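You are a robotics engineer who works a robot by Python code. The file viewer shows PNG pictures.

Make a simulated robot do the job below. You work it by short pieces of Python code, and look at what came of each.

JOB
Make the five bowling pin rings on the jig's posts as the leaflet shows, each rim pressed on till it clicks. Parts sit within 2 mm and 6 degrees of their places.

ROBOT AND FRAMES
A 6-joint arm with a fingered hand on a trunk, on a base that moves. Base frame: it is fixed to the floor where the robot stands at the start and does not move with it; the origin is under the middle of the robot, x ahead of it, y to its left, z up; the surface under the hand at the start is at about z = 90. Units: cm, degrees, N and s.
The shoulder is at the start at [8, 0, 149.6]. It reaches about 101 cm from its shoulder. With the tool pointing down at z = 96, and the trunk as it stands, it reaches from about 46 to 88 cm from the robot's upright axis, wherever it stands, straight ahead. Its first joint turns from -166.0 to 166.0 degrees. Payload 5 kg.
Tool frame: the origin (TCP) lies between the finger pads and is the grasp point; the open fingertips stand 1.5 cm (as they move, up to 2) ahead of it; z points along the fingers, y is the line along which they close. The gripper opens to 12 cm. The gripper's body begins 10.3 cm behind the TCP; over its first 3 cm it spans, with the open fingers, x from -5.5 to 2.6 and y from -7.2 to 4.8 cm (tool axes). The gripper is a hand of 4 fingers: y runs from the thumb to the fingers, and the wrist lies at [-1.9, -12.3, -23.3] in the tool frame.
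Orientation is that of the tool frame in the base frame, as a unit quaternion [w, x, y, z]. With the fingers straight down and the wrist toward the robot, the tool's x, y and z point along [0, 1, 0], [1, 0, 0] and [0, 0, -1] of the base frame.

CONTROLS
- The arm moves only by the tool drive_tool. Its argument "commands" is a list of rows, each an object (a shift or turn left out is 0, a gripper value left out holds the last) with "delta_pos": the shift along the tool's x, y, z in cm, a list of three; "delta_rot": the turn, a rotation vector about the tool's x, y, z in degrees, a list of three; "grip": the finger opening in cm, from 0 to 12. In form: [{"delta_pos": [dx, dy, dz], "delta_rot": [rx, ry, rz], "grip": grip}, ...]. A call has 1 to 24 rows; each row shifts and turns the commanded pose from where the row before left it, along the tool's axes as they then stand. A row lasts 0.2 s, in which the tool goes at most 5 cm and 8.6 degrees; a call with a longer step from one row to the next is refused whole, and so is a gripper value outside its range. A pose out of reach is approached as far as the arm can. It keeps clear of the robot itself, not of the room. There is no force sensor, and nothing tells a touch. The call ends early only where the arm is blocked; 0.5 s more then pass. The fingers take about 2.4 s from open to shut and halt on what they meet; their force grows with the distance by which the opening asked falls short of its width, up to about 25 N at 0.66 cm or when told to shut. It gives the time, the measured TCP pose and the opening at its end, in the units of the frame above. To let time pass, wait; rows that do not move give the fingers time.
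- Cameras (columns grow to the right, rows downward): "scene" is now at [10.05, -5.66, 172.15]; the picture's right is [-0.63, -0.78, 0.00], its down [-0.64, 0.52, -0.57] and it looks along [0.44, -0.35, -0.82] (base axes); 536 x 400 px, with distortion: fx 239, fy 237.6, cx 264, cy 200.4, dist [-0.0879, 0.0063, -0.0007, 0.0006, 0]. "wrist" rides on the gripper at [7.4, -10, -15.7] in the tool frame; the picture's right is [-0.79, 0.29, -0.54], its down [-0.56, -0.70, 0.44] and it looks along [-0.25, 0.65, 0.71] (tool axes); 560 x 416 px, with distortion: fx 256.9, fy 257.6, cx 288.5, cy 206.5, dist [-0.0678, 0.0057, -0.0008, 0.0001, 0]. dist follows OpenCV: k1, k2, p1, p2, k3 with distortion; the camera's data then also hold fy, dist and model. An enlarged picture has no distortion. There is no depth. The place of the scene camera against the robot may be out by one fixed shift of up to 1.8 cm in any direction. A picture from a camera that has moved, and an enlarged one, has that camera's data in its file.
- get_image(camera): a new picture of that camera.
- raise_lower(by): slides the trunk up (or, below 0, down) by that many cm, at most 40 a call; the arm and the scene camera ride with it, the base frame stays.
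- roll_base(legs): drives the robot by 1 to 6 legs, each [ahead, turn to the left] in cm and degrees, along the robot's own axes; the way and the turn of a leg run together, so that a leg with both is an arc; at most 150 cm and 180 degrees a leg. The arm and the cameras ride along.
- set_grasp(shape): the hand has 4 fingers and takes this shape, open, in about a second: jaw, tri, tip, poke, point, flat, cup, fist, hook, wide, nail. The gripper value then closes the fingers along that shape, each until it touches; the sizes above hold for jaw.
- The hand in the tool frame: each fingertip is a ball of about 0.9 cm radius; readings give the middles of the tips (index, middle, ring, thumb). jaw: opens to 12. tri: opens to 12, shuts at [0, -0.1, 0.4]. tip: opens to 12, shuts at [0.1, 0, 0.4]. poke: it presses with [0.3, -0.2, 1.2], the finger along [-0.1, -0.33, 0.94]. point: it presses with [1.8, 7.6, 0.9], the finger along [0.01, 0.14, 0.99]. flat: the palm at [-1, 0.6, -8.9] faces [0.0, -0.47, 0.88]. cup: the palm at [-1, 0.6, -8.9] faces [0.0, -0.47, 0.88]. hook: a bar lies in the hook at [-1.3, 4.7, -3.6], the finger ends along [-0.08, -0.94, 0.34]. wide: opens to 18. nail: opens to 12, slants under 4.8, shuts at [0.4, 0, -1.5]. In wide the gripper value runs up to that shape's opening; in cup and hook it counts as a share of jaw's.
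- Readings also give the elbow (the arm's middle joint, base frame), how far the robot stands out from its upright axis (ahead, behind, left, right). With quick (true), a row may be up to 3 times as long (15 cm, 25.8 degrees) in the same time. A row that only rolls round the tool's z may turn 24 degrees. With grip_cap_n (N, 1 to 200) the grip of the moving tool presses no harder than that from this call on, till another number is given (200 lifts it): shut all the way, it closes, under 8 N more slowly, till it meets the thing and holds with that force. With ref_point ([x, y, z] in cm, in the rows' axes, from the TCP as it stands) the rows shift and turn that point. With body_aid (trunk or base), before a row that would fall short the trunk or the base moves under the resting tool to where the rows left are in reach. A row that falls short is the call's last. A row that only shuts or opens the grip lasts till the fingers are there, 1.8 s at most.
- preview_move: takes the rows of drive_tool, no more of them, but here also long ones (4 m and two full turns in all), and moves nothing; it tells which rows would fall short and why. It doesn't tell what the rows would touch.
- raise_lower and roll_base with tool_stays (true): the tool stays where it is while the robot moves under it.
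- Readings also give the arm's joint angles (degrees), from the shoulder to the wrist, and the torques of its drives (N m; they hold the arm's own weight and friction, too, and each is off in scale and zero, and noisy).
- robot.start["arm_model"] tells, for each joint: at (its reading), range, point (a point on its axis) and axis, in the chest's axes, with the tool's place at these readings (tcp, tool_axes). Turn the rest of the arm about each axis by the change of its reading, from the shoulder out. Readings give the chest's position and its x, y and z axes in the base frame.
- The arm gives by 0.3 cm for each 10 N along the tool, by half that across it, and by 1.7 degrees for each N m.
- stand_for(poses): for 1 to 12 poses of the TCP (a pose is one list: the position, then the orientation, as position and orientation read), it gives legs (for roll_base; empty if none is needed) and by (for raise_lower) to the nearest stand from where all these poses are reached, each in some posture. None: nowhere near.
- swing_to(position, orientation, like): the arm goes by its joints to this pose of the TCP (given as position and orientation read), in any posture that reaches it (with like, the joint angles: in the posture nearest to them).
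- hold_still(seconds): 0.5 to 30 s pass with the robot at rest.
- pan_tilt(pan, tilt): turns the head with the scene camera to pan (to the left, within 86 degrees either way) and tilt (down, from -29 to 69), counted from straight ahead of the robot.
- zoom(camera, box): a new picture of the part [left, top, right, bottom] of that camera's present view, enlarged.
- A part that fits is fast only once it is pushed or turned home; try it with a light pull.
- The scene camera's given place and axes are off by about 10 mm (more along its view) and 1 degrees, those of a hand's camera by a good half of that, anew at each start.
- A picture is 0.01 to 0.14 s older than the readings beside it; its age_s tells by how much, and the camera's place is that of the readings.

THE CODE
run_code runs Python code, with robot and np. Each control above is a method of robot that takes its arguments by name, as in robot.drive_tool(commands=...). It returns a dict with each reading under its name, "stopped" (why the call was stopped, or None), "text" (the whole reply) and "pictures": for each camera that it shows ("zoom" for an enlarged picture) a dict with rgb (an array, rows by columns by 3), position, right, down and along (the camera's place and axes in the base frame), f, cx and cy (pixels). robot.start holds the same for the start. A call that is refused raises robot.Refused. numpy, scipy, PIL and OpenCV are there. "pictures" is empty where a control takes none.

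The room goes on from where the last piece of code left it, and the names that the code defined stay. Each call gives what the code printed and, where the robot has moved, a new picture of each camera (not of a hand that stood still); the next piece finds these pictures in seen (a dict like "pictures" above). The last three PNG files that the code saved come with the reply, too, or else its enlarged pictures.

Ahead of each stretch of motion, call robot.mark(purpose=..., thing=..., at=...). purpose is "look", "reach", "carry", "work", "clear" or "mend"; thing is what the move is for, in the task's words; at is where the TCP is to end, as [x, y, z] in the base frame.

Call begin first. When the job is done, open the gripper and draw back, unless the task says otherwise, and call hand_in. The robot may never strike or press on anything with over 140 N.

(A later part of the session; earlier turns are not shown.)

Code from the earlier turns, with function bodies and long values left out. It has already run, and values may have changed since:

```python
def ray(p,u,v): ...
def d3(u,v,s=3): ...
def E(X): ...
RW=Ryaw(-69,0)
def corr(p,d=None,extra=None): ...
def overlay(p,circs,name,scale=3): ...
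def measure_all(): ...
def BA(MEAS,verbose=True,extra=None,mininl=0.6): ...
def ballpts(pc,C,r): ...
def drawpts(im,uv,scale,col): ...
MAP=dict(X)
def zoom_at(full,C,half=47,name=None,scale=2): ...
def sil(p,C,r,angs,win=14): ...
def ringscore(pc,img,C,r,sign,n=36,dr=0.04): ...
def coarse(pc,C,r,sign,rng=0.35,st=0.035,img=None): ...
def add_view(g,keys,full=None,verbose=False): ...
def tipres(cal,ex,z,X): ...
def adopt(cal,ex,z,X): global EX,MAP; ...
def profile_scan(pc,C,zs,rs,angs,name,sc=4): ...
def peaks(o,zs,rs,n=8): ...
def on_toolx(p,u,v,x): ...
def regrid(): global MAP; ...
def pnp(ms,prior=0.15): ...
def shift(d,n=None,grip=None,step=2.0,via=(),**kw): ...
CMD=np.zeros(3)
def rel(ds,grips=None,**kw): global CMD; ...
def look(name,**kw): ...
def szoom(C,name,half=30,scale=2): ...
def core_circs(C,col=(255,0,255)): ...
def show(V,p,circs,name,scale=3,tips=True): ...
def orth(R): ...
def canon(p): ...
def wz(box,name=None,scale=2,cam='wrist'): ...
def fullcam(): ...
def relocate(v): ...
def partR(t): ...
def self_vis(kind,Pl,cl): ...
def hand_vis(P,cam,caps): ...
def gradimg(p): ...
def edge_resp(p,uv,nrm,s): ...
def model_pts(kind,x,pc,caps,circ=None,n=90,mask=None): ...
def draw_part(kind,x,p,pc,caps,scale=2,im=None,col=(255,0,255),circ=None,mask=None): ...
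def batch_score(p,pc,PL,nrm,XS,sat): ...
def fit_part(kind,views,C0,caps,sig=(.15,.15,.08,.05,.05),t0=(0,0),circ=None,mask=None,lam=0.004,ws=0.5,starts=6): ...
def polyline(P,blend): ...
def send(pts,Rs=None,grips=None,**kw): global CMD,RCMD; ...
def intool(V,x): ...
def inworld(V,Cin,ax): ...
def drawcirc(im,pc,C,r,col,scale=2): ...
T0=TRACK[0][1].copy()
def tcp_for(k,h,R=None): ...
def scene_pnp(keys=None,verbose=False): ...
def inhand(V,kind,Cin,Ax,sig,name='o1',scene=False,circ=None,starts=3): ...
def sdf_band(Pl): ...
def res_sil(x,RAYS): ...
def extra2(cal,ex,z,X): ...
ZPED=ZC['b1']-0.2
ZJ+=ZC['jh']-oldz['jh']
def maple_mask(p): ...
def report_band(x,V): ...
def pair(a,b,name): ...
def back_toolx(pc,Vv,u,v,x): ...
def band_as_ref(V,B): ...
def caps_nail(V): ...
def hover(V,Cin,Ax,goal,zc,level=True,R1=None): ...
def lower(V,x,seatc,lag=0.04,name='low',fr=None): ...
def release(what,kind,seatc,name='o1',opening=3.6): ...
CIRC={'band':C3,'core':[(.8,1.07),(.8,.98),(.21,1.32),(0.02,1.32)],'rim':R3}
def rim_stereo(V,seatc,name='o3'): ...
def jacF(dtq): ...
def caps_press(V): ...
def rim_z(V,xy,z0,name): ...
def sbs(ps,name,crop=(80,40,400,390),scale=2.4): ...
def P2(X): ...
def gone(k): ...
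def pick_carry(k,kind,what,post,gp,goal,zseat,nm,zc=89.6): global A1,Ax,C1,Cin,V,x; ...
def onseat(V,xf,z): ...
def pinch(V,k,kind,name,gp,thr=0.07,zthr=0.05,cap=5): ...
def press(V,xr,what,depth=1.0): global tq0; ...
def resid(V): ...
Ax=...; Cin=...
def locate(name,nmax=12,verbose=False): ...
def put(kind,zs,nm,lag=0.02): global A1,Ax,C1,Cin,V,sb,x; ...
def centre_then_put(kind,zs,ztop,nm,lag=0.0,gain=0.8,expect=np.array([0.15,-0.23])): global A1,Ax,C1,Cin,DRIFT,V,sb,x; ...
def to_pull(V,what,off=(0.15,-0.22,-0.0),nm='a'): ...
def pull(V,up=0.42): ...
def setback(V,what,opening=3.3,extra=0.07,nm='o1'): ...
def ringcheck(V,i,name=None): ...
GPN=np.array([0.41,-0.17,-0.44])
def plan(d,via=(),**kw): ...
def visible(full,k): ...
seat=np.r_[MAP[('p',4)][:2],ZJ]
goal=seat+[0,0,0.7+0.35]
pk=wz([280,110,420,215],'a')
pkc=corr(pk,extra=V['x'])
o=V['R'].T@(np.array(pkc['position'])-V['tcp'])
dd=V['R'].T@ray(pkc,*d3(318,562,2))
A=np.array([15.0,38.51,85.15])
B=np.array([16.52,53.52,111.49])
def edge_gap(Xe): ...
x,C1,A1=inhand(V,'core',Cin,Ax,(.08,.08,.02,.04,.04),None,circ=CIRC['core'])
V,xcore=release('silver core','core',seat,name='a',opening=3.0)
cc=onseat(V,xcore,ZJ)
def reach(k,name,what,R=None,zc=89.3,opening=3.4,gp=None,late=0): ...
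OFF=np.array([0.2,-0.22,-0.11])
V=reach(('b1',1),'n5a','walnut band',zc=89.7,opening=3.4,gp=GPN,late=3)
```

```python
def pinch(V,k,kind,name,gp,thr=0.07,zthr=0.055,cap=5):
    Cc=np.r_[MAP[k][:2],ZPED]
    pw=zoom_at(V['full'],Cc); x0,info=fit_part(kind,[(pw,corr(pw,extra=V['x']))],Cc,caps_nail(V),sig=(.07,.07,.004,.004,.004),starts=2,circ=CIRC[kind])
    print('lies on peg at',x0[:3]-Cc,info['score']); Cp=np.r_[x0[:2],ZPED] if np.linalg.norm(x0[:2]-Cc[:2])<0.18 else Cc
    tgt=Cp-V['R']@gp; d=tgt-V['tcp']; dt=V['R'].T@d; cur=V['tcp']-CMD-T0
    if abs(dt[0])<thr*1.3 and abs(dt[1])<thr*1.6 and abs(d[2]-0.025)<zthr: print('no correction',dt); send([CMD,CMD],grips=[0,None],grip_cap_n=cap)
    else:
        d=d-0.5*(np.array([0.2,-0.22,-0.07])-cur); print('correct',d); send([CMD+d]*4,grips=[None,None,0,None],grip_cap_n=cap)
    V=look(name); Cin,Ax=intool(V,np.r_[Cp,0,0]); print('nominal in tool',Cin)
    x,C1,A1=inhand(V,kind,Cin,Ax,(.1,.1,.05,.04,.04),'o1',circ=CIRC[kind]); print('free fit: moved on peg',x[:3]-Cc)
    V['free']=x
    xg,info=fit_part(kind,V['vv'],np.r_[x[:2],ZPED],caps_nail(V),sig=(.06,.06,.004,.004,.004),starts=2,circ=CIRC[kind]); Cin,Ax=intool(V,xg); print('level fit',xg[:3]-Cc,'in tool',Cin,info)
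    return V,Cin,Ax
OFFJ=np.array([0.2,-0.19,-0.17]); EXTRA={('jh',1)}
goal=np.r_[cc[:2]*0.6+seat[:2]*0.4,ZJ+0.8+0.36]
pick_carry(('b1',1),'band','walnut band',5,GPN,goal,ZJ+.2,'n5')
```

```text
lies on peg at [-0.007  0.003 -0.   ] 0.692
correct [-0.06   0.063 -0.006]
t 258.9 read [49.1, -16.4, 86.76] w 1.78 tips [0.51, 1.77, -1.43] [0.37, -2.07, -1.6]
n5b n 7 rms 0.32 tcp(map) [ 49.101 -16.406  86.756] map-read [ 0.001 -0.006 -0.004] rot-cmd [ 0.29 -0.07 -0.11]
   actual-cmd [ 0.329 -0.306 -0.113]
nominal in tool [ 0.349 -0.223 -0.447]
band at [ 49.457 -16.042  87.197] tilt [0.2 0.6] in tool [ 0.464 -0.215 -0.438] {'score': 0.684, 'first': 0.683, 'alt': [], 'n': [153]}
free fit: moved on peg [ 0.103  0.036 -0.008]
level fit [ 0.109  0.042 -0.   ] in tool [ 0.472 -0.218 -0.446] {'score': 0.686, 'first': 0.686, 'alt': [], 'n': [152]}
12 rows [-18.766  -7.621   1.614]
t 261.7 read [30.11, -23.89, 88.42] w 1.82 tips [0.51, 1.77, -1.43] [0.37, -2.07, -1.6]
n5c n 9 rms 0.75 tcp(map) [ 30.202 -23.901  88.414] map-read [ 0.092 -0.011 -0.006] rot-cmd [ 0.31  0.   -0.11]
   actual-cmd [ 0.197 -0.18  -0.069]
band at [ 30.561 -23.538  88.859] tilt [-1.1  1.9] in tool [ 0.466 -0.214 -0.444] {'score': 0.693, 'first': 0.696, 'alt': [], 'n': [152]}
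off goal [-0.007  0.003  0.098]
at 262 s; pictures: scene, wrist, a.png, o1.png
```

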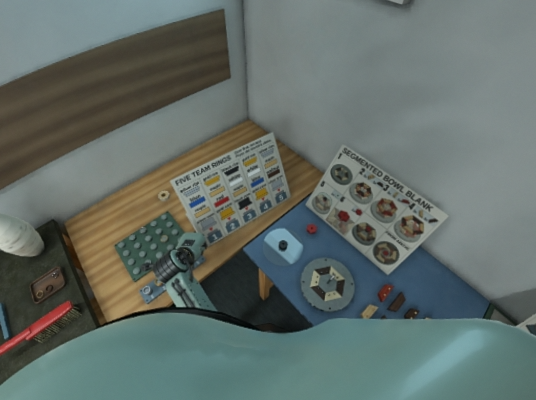

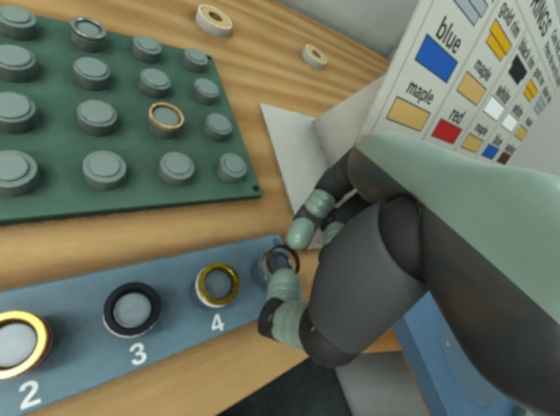

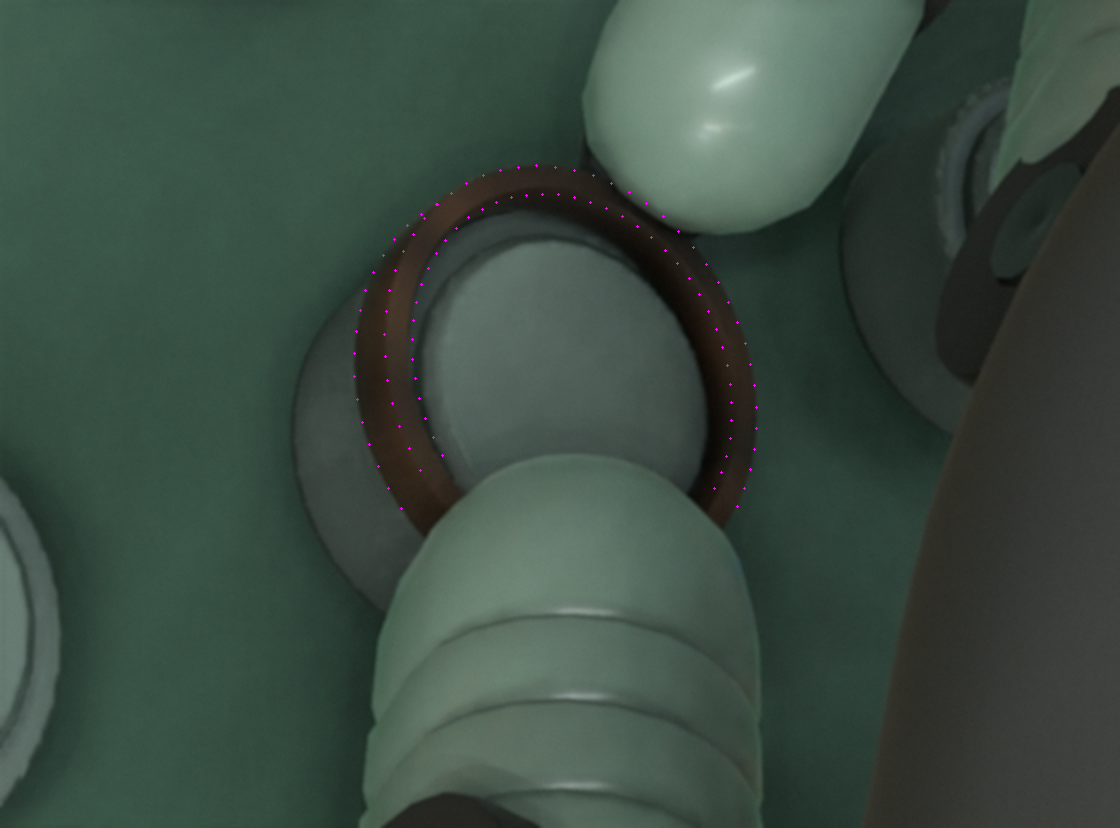

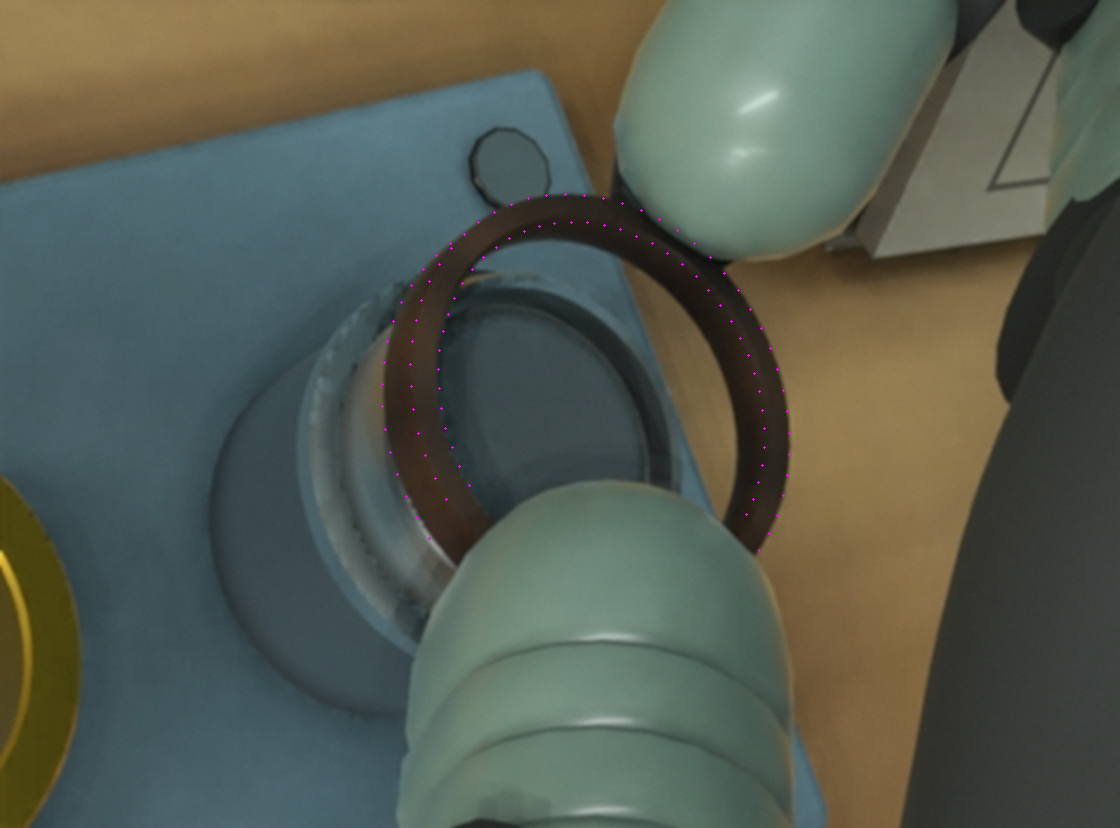

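```python
DRIFT=np.array([0.008,-0.012,0]); put('band',ZJ+.2,'n5d',lag=-0.01)
```

```text
lateral [-0.001  0.009  0.   ] down 1.047866984445866
t 263.3 read [30.2, -23.77, 87.34] w 1.82 tips [0.51, 1.77, -1.43] [0.37, -2.07, -1.6]
n5d n 10 rms 0.63 tcp(map) [ 30.252 -23.833  87.317] map-read [ 0.052 -0.063 -0.023] rot-cmd [ 0.23 -0.04 -0.13]
   actual-cmd [ 0.249 -0.121 -0.118]
band at [ 30.628 -23.512  87.748] tilt [-1.3 -0. ] in tool [ 0.466 -0.167 -0.43 ] {'score': 0.719, 'first': 0.719, 'alt': [], 'n': [151]}
off seat [ 0.061  0.029 -0.053] slid in hand [0.    0.046 0.014]
at 263 s; pictures: scene, wrist, o1.png
```

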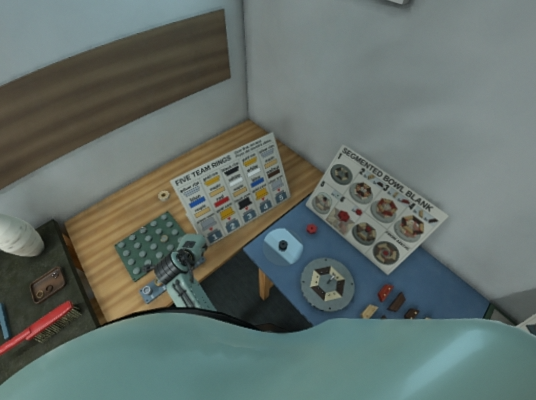

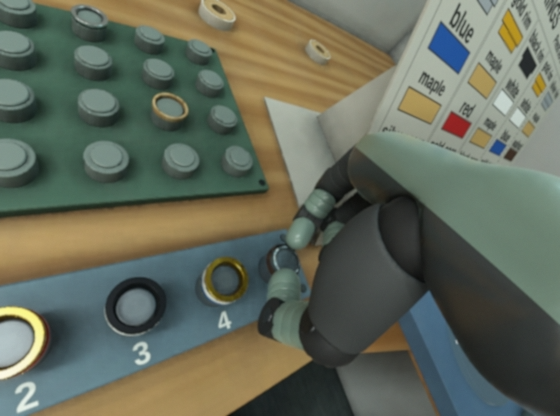

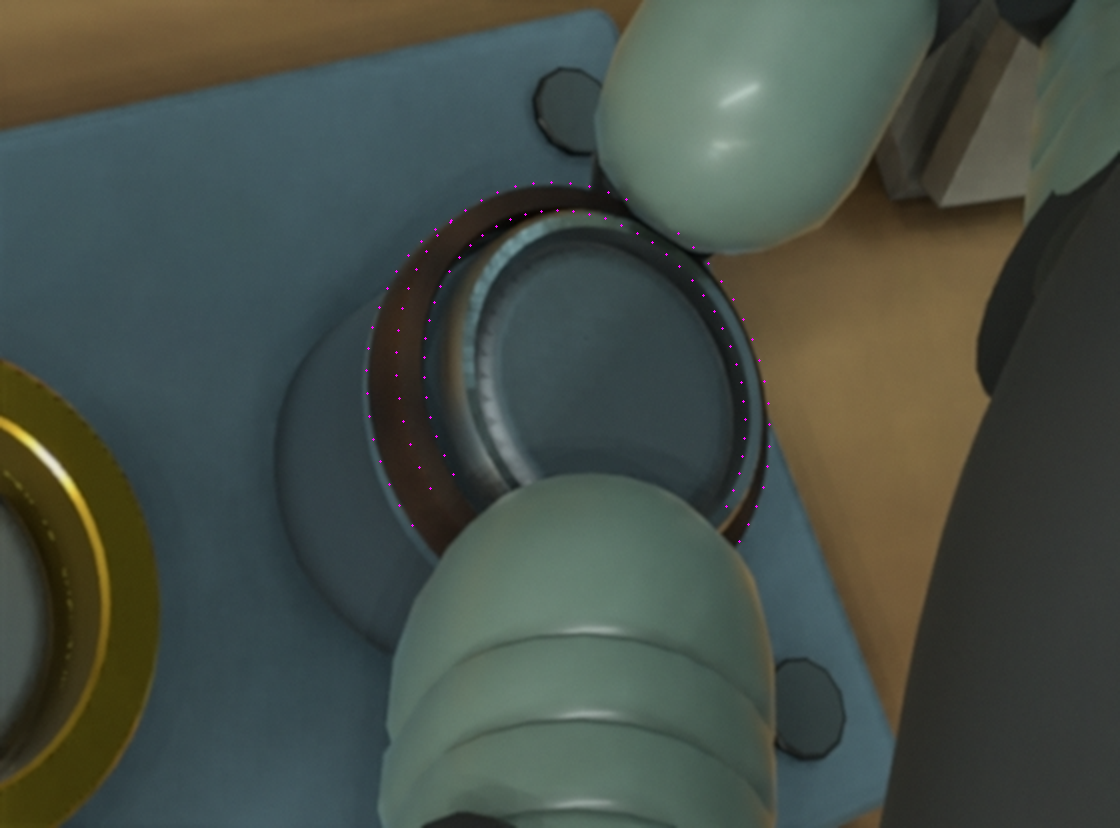

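```python
V,xb1=release('walnut band','band',np.r_[seat[:2],ZJ+0.2],name='a',opening=3.0)
assert abs(xb1[2]-ZJ-.2)<0.1 and np.linalg.norm(xb1[3:])<0.06
xc,info=fit_part('core',[(V['pw'],corr(V['pw'],extra=V['x']))],seat,caps_nail(V),sig=(.04,.04,.004,.004,.004),starts=2,circ=[(.8,1.07),(.8,.98)]); print('core',xc[:3]-seat,info)
EXTRA=set(); OFF=np.array([0.22,-0.27,-0.13]); BOW=(0.35,0.8)
V=reach(('b1',3),'m5a','maple band',zc=89.5,opening=3.4,gp=GPN,late=4); BOW=None
p=zoom_at(V['full'],np.r_[MAP[('b1',3)][:2],ZPED+.2],name='o1')
```

```text
t 264.8 read [30.2, -23.77, 87.33] w 2.94 tips [0.29, 2.43, -1.44] [0.29, -2.57, -1.59]
rel n 9 rms 0.68 tcp(map) [ 30.25  -23.838  87.292] map-read [ 0.05  -0.068 -0.038] rot-cmd [ 0.22 -0.09 -0.12]
   actual-cmd [ 0.247 -0.126 -0.143]
walnut band off seat [ 0.046  0.023 -0.077] [-0.8  0.1] {'score': 0.729, 'first': 0.724, 'alt': [], 'n': [177]}
core [ 0.025  0.04  -0.   ] {'score': 0.827, 'first': 0.823, 'alt': [], 'n': [171]}
10 rows
t 267.3 read [45.19, -24.97, 86.99] w 3.26 tips [0.33, 2.64, -1.41] [0.28, -2.69, -1.56]
m5a n 9 rms 0.32 tcp(map) [ 45.21  -24.984  86.868] map-read [ 0.02  -0.014 -0.122] rot-cmd [ 0.27 -0.04 -0.15]
   actual-cmd [ 0.265 -0.086 -0.027]
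off [0.045 0.184 0.103] in tool [ 0.108 -0.156 -0.103]
at 267 s; pictures: scene, wrist, a.png, o1.png
```

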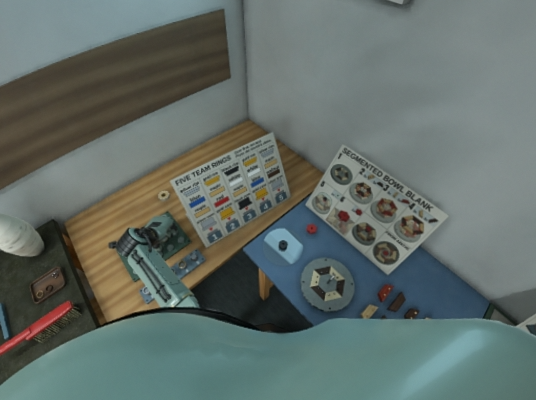

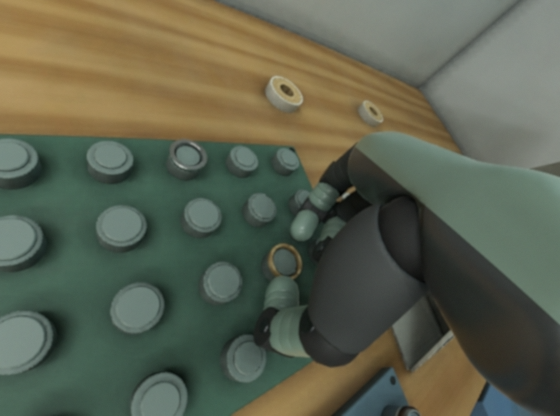

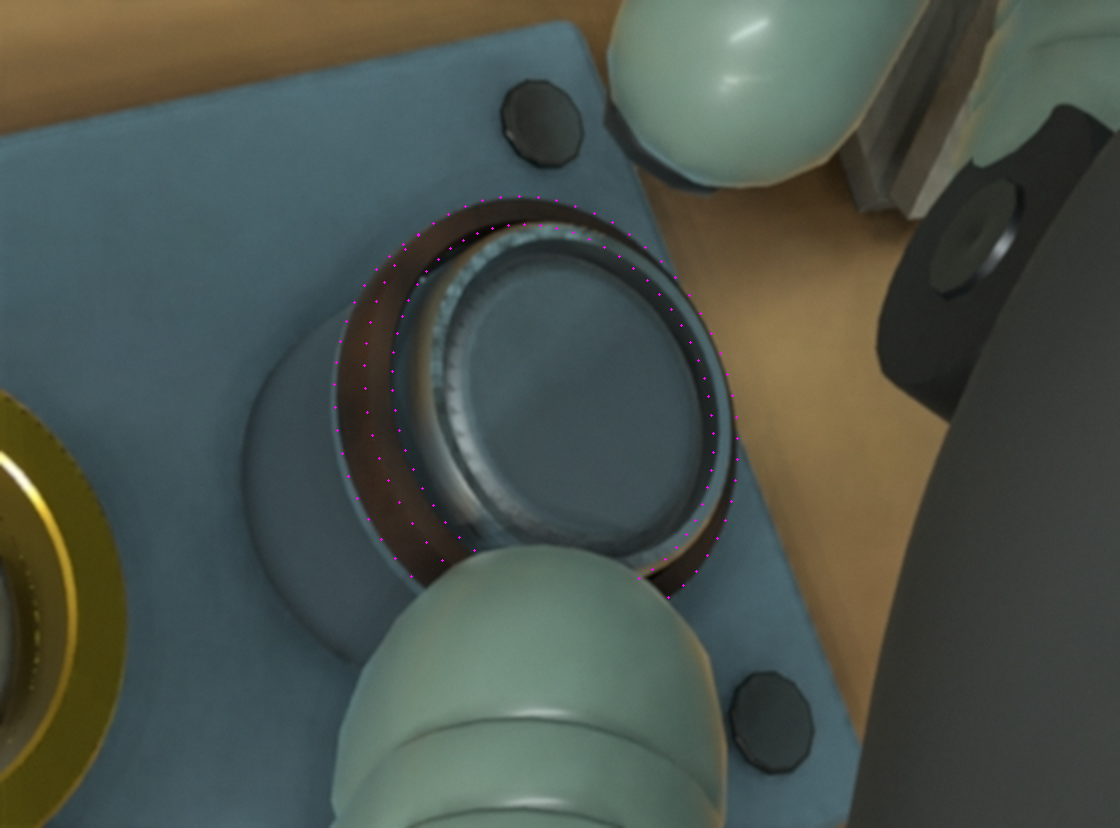

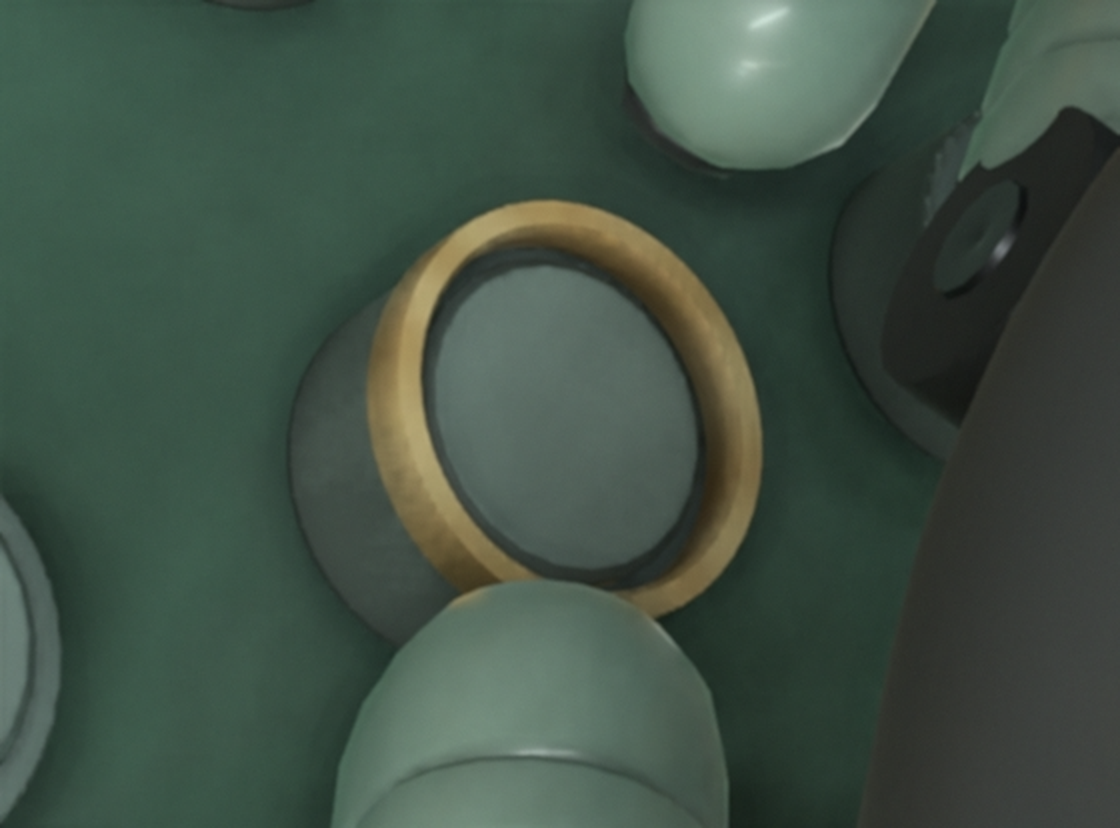

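```python
OFFJ=np.array([0.21,-0.15,-0.14]); EXTRA={('jh',1)}; BOW=(0.65,0.8)
goal=np.r_[xc[:2]*0.5+seat[:2]*0.5,ZJ+0.8+0.35]
pick_carry(('b1',3),'band','maple band',5,GPN,goal,ZJ+.6,'m5',zc=89.5); BOW=None
```

```text
lies on peg at [ 0.006  0.012 -0.   ] 0.771
correct [-0.007 -0.102 -0.083]
t 269.5 read [45.1, -25.16, 86.87] w 1.61 tips [0.36, 1.67, -1.46] [0.26, -2.19, -1.58]
m5b n 11 rms 0.59 tcp(map) [ 45.175 -25.131  86.787] map-read [ 0.075  0.029 -0.083] rot-cmd [ 0.33 -0.09 -0.12]
   actual-cmd [ 0.236 -0.13  -0.025]
nominal in tool [ 0.399 -0.15  -0.416]
band at [ 45.465 -24.768  87.186] tilt [0.5 0.7] in tool [ 0.401 -0.237 -0.396] {'score': 0.744, 'first': 0.748, 'alt': [], 'n': [157]}
free fit: moved on peg [-0.023  0.095 -0.019]
level fit [-0.02   0.108 -0.   ] in tool [ 0.408 -0.249 -0.415] {'score': 0.742, 'first': 0.743, 'alt': [], 'n': [156]}
10 rows [-14.862   1.254   1.662]
t 271.9 read [30.27, -23.96, 88.41] w 1.61 tips [0.44, 1.65, -1.27] [0.26, -2.19, -1.58]
drop ('th', 3) 0.02
m5c n 8 rms 0.20 tcp(map) [ 30.299 -24.031  88.351] map-read [ 0.029 -0.071 -0.059] rot-cmd [ 0.27 -0.04 -0.12]
   actual-cmd [ 0.222 -0.284 -0.123]
band at [ 30.607 -23.647  88.764] tilt [-1.5  2.2] in tool [ 0.426 -0.25  -0.411] {'score': 0.651, 'first': 0.653, 'alt': [], 'n': [151]}
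off goal [ 0.028 -0.126  0.012]
at 272 s; pictures: scene, wrist, a.png, o1.png
```

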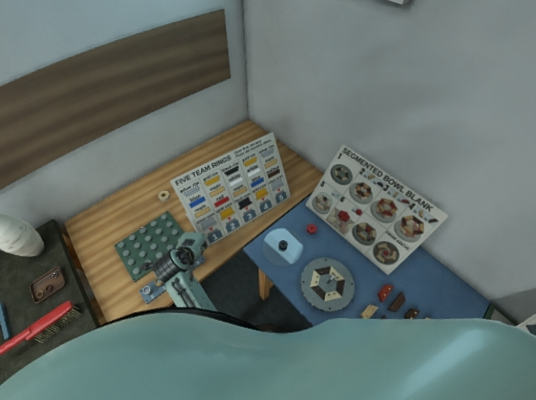

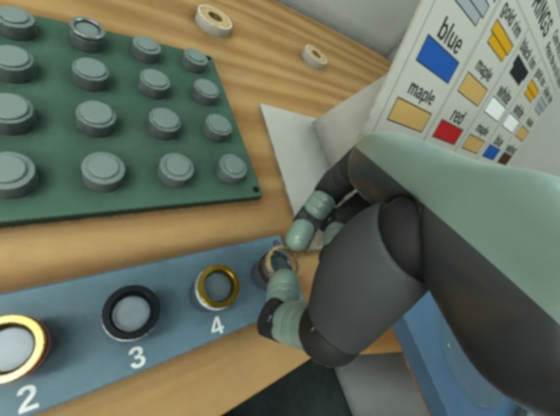

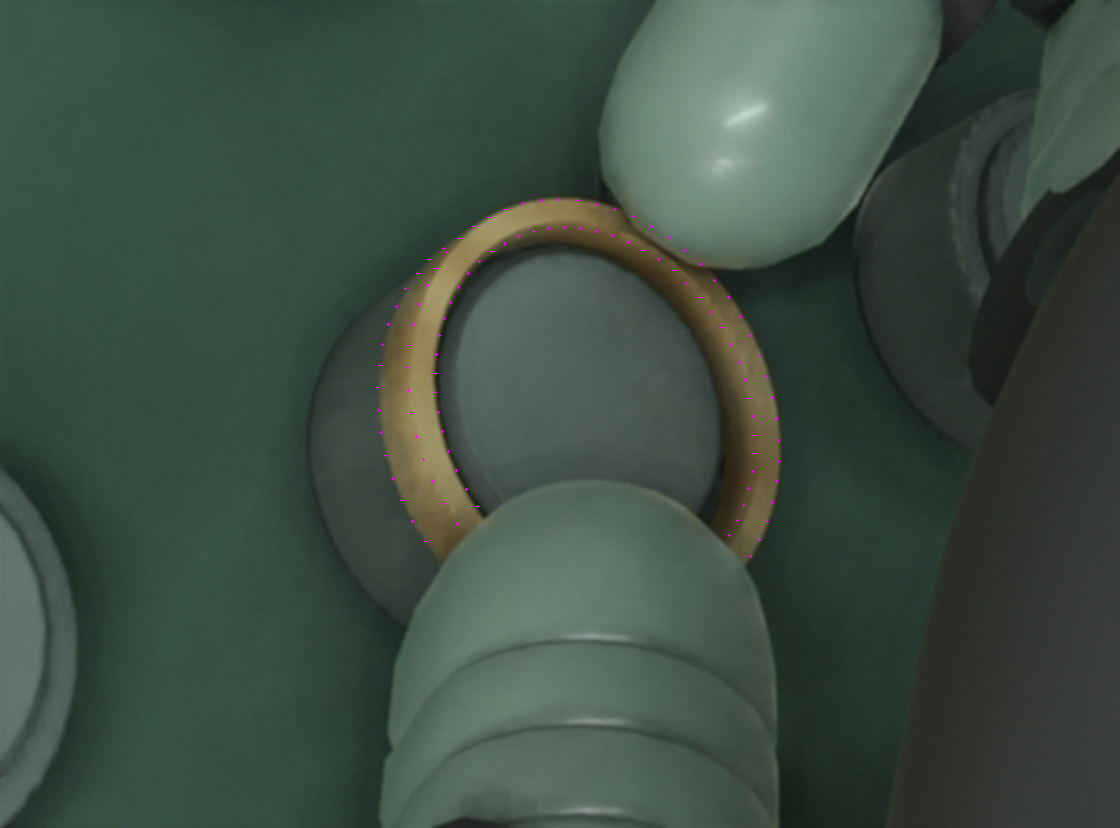

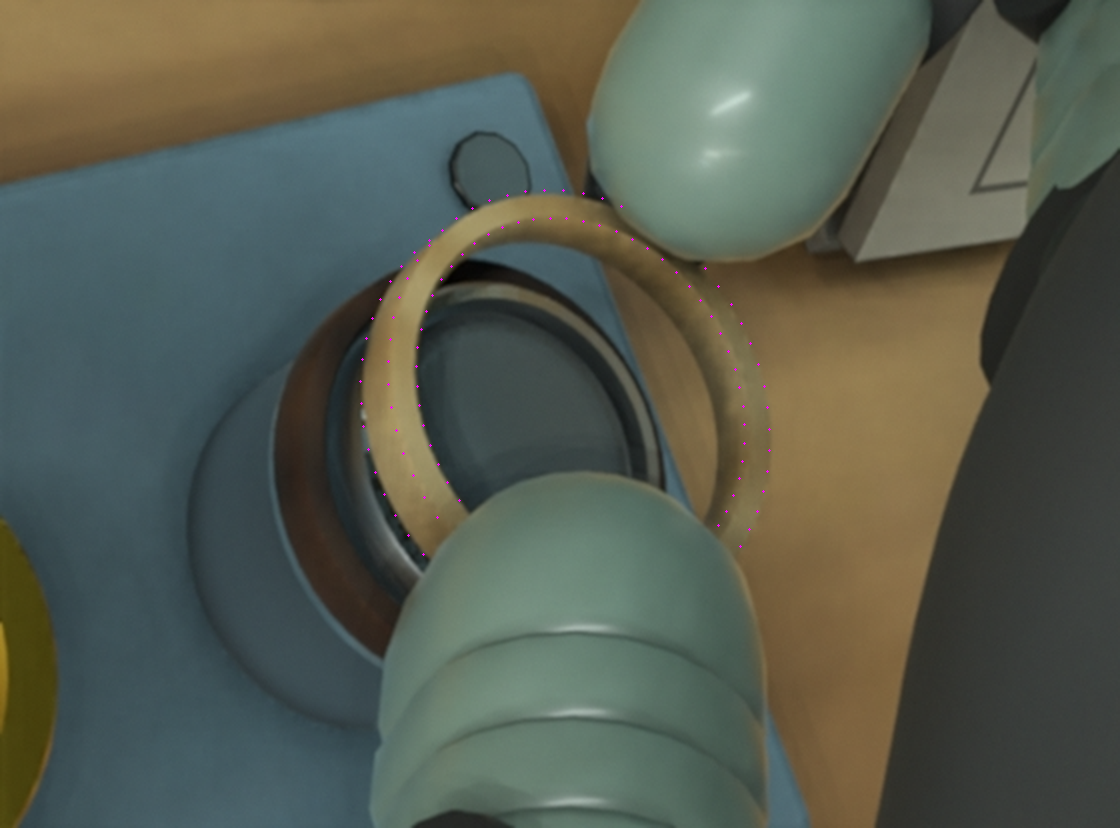

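```python
centre_then_put('band',ZJ+.6,ZJ+.8,'m5',expect=np.array([0.22,-0.17]),lag=-0.06)
```

```text
lat [-0.027  0.069  0.   ] dz 0.22219236709123946
t 272.6 read [30.33, -23.9, 88.15] w 1.61 tips [0.44, 1.65, -1.27] [0.26, -2.19, -1.58]
m5d n 10 rms 0.57 tcp(map) [ 30.329 -23.943  88.163] map-read [-0.001 -0.043  0.013] rot-cmd [ 0.2  -0.08 -0.13]
   actual-cmd [ 0.279 -0.265 -0.089]
band at [ 30.622 -23.542  88.57 ] tilt [-0.4  3.4] in tool [ 0.418 -0.271 -0.406] {'score': 0.669, 'first': 0.669, 'alt': [], 'n': [150]}
off goal [ 0.043 -0.021] over mouth 0.16825580686520425
lateral [-0.013 -0.027  0.   ] down 0.3566237664112089
t 273.5 read [30.33, -23.79, 87.83] w 1.61 tips [0.44, 1.65, -1.27] [0.26, -2.19, -1.58]
m5e n 10 rms 0.74 tcp(map) [ 30.281 -23.875  87.795] map-read [-0.049 -0.085 -0.035] rot-cmd [ 0.23 -0.09 -0.12]
   actual-cmd [ 0.245 -0.17  -0.1  ]
band at [ 30.583 -23.502  88.174] tilt [1.2 2. ] in tool [ 0.416 -0.242 -0.377] {'score': 0.672, 'first': 0.673, 'alt': [], 'n': [149]}
off seat [ 0.004  0.019 -0.027] slid in hand [-0.002  0.029  0.028]
at 274 s; pictures: scene, wrist, a.png, o1.png
```

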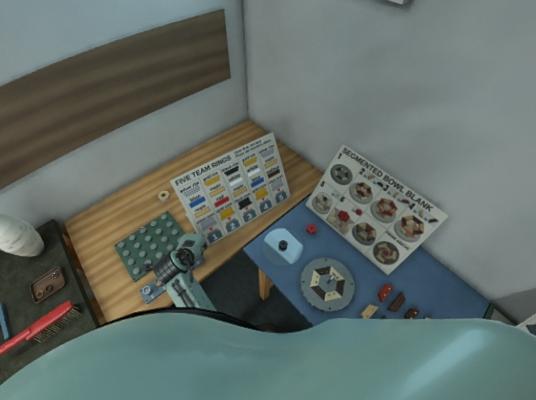

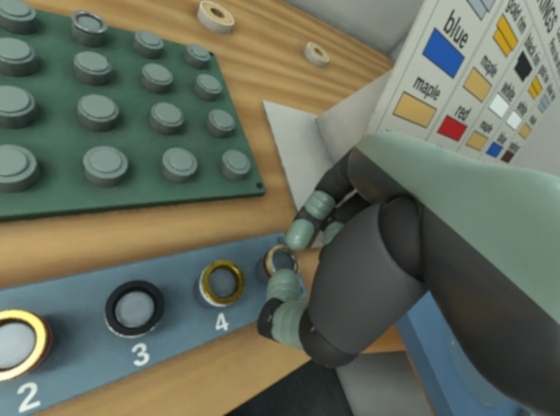

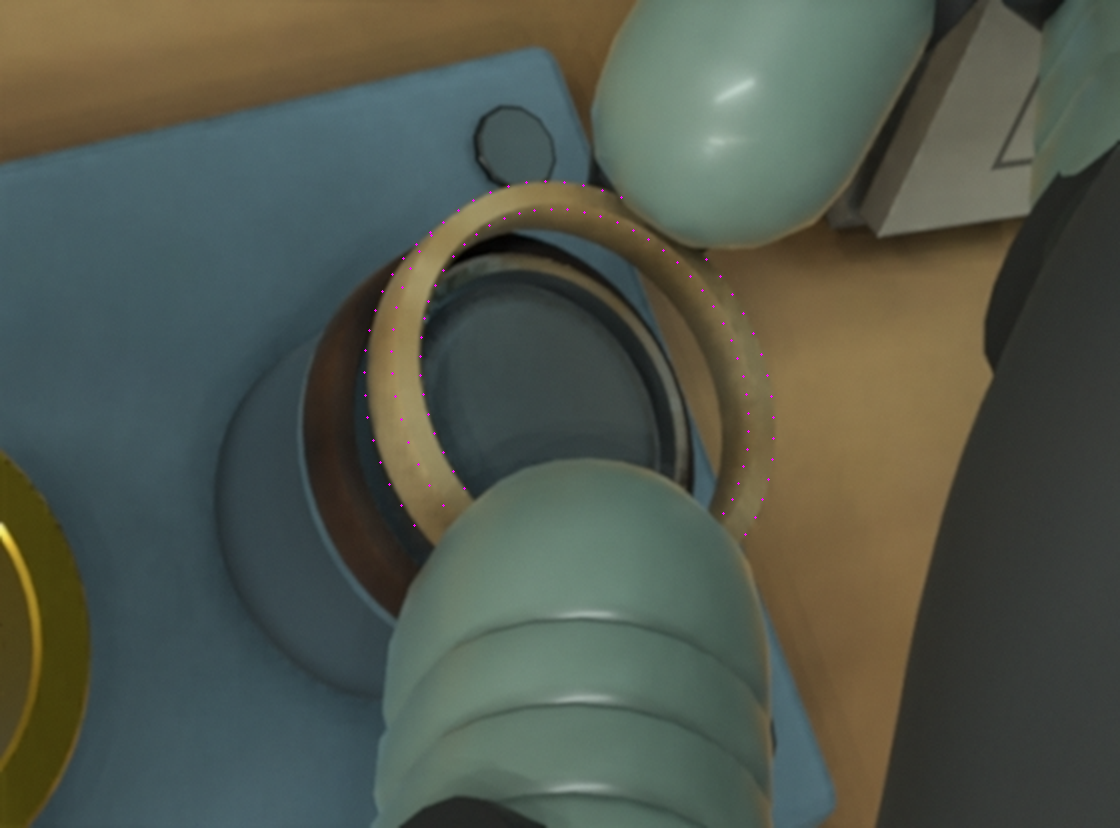

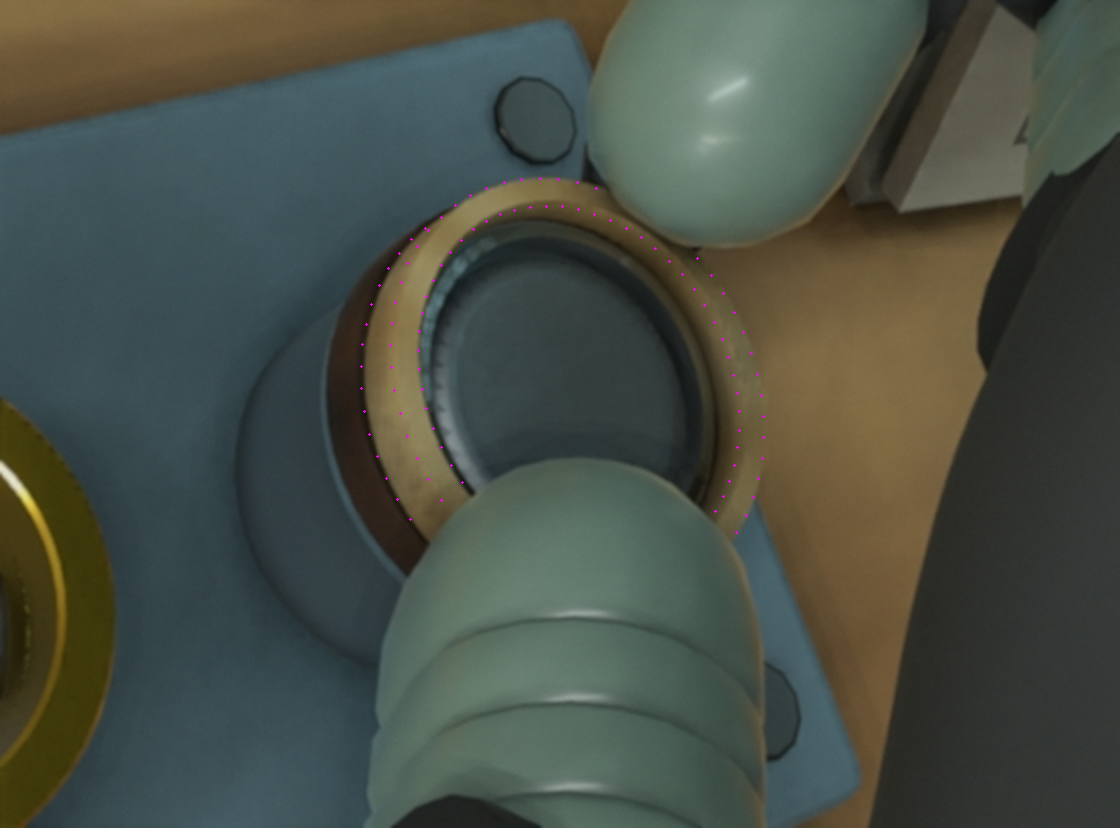

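```python
V,xb2=release('maple band','band',np.r_[seat[:2],ZJ+0.6],name='a',opening=3.0)
assert abs(xb2[2]-ZJ-.6)<0.1 and np.linalg.norm(xb2[3:])<0.06
bc=onseat(V,xb2,ZJ+.6); print(bc-seat)
EXTRA={('r',2),('e',('b2',1))}; OFF=np.array([0.22,-0.23,-0.10]); BOW=(0.3,0.8); GPR=np.array([0.42,-0.18,-0.38])
V=reach(('r',2),'s5a','silver rim',zc=89.7,opening=3.4,gp=GPR,late=4); BOW=None
p=zoom_at(V['full'],np.r_[MAP[('r',2)][:2],ZPED+.2],name='o1'); resid(V)
```

```text
t 275.0 read [30.34, -23.8, 87.82] w 3.03 tips [0.25, 2.51, -1.39] [0.24, -2.5, -1.53]
drop ('th', 3) 0.02
rel n 9 rms 0.41 tcp(map) [ 30.285 -23.879  87.78 ] map-read [-0.055 -0.079 -0.04 ] rot-cmd [ 0.27 -0.09 -0.13]
   actual-cmd [ 0.249 -0.175 -0.115]
maple band off seat [ 0.046  0.022 -0.063] [-0.2  0.2] {'score': 0.707, 'first': 0.703, 'alt': [], 'n': [172]}
[0.057 0.066 0.6  ]
13 rows
t 278.1 read [55.44, -24.36, 86.9] w 3.29 tips [0.29, 2.52, -1.38] [0.3, -2.66, -1.57]
s5a n 6 rms 0.27 tcp(map) [ 55.496 -24.478  86.754] map-read [ 0.056 -0.118 -0.146] rot-cmd [ 0.3   0.01 -0.17]
   actual-cmd [ 0.191 -0.207 -0.171]
off [-0.029  0.023 -0.071] in tool [-0.018 -0.032  0.071]
('th', 0) [ 0.    -0.005] 0.357 1.0 [ 81. 285.]
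('e', ('r', 0)) [0.002 0.002] 1.252 1.0 [135. 305.]
('e', ('r', 1)) [-0.001  0.003] 1.251 1.0 [221. 280.]
('e', ('b2', 1)) [-0.002  0.001] 1.255 0.97 [245. 357.]
('r', 2) [ 0.001 -0.004] 0.819 1.0 [284. 261.]
('e', ('c', 4)) [ 0. -0.] 1.255 0.89 [425. 385.]
at 278 s; pictures: scene, wrist, a.png, o1.png
```

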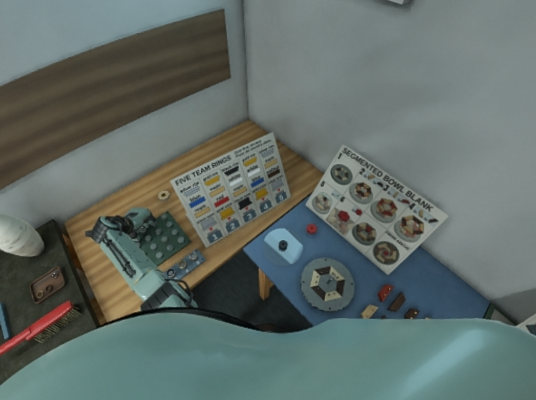

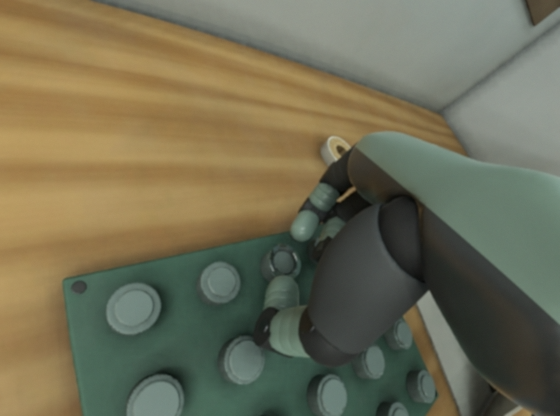

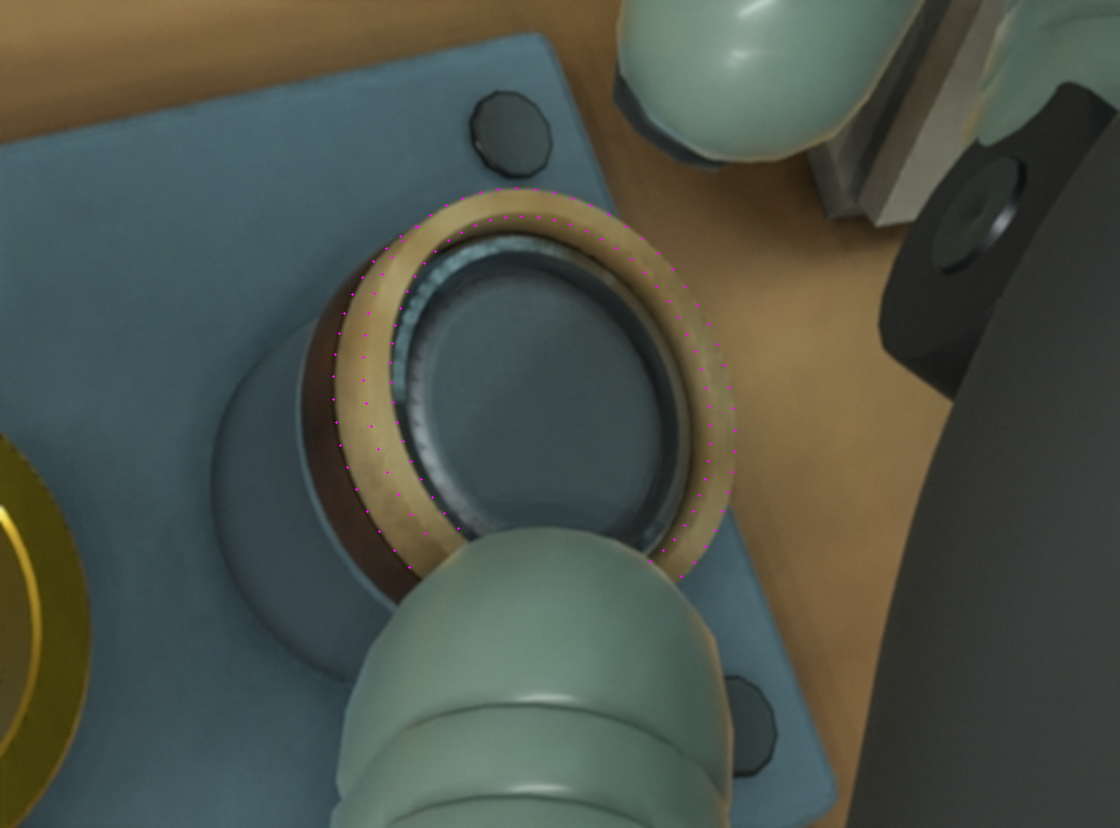

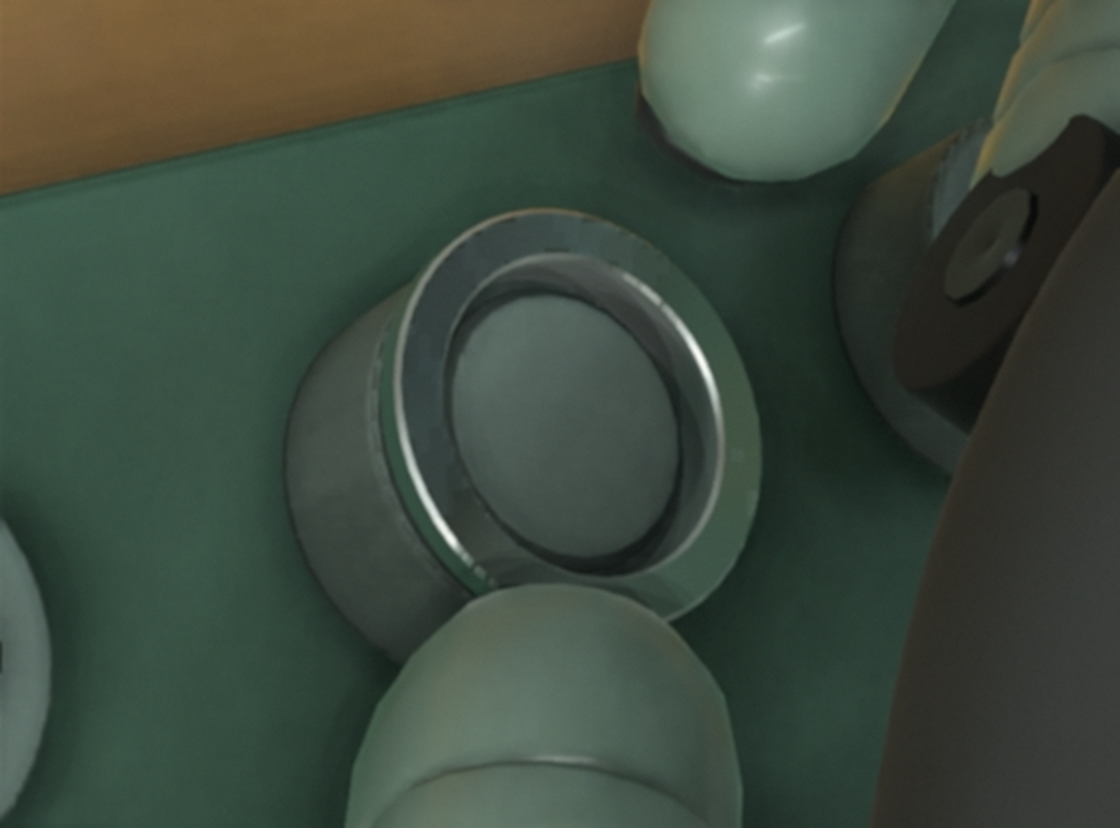

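```python
EXTRA={('jh',1),('e',('b2',1))}; OFFJ=np.array([0.24,-0.19,-0.11]); BOW=(0.7,0.8)
goal=np.r_[seat[:2]+[0.03,0.04],ZJ+1.0+0.35]
pick_carry(('r',2),'rim','silver rim',5,GPR,goal,ZJ+.8,'s5',zc=89.7); BOW=None
```

```text
lies on peg at [-0.001  0.001  0.   ] 0.782
no correction [ 0.018  0.027 -0.069]
t 279.8 read [55.41, -24.35, 86.93] w 1.78 tips [0.55, 1.66, -1.41] [0.28, -2.05, -1.59]
s5b n 6 rms 0.24 tcp(map) [ 55.477 -24.47   86.793] map-read [ 0.067 -0.12  -0.137] rot-cmd [ 0.32 -0.03 -0.17]
   actual-cmd [ 0.173 -0.198 -0.132]
nominal in tool [ 0.452 -0.138 -0.41 ]
rim at [ 55.861 -24.117  87.204] tilt [-0.3 -0.5] in tool [ 0.485 -0.196 -0.409] {'score': 0.802, 'first': 0.802, 'alt': [], 'n': [148]}
free fit: moved on peg [ 0.009  0.067 -0.001]
level fit [ 0.006  0.068 -0.   ] in tool [ 0.483 -0.199 -0.41 ] {'score': 0.801, 'first': 0.801, 'alt': [], 'n': [147]}
14 rows [-25.328   0.606   1.725]
t 283.0 read [30.15, -23.95, 88.58] w 1.76 tips [0.55, 1.66, -1.41] [0.28, -2.05, -1.59]
s5c n 10 rms 0.75 tcp(map) [ 30.096 -23.857  88.487] map-read [-0.054  0.093 -0.093] rot-cmd [ 0.26 -0.04 -0.12]
   actual-cmd [ 0.12  -0.192 -0.163]
rim at [ 30.488 -23.486  88.895] tilt [-0.8  1.5] in tool [ 0.499 -0.209 -0.407] {'score': 0.803, 'first': 0.806, 'alt': [], 'n': [148]}
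off goal [-0.108  0.015 -0.056]
at 283 s; pictures: scene, wrist, a.png, o1.png
```

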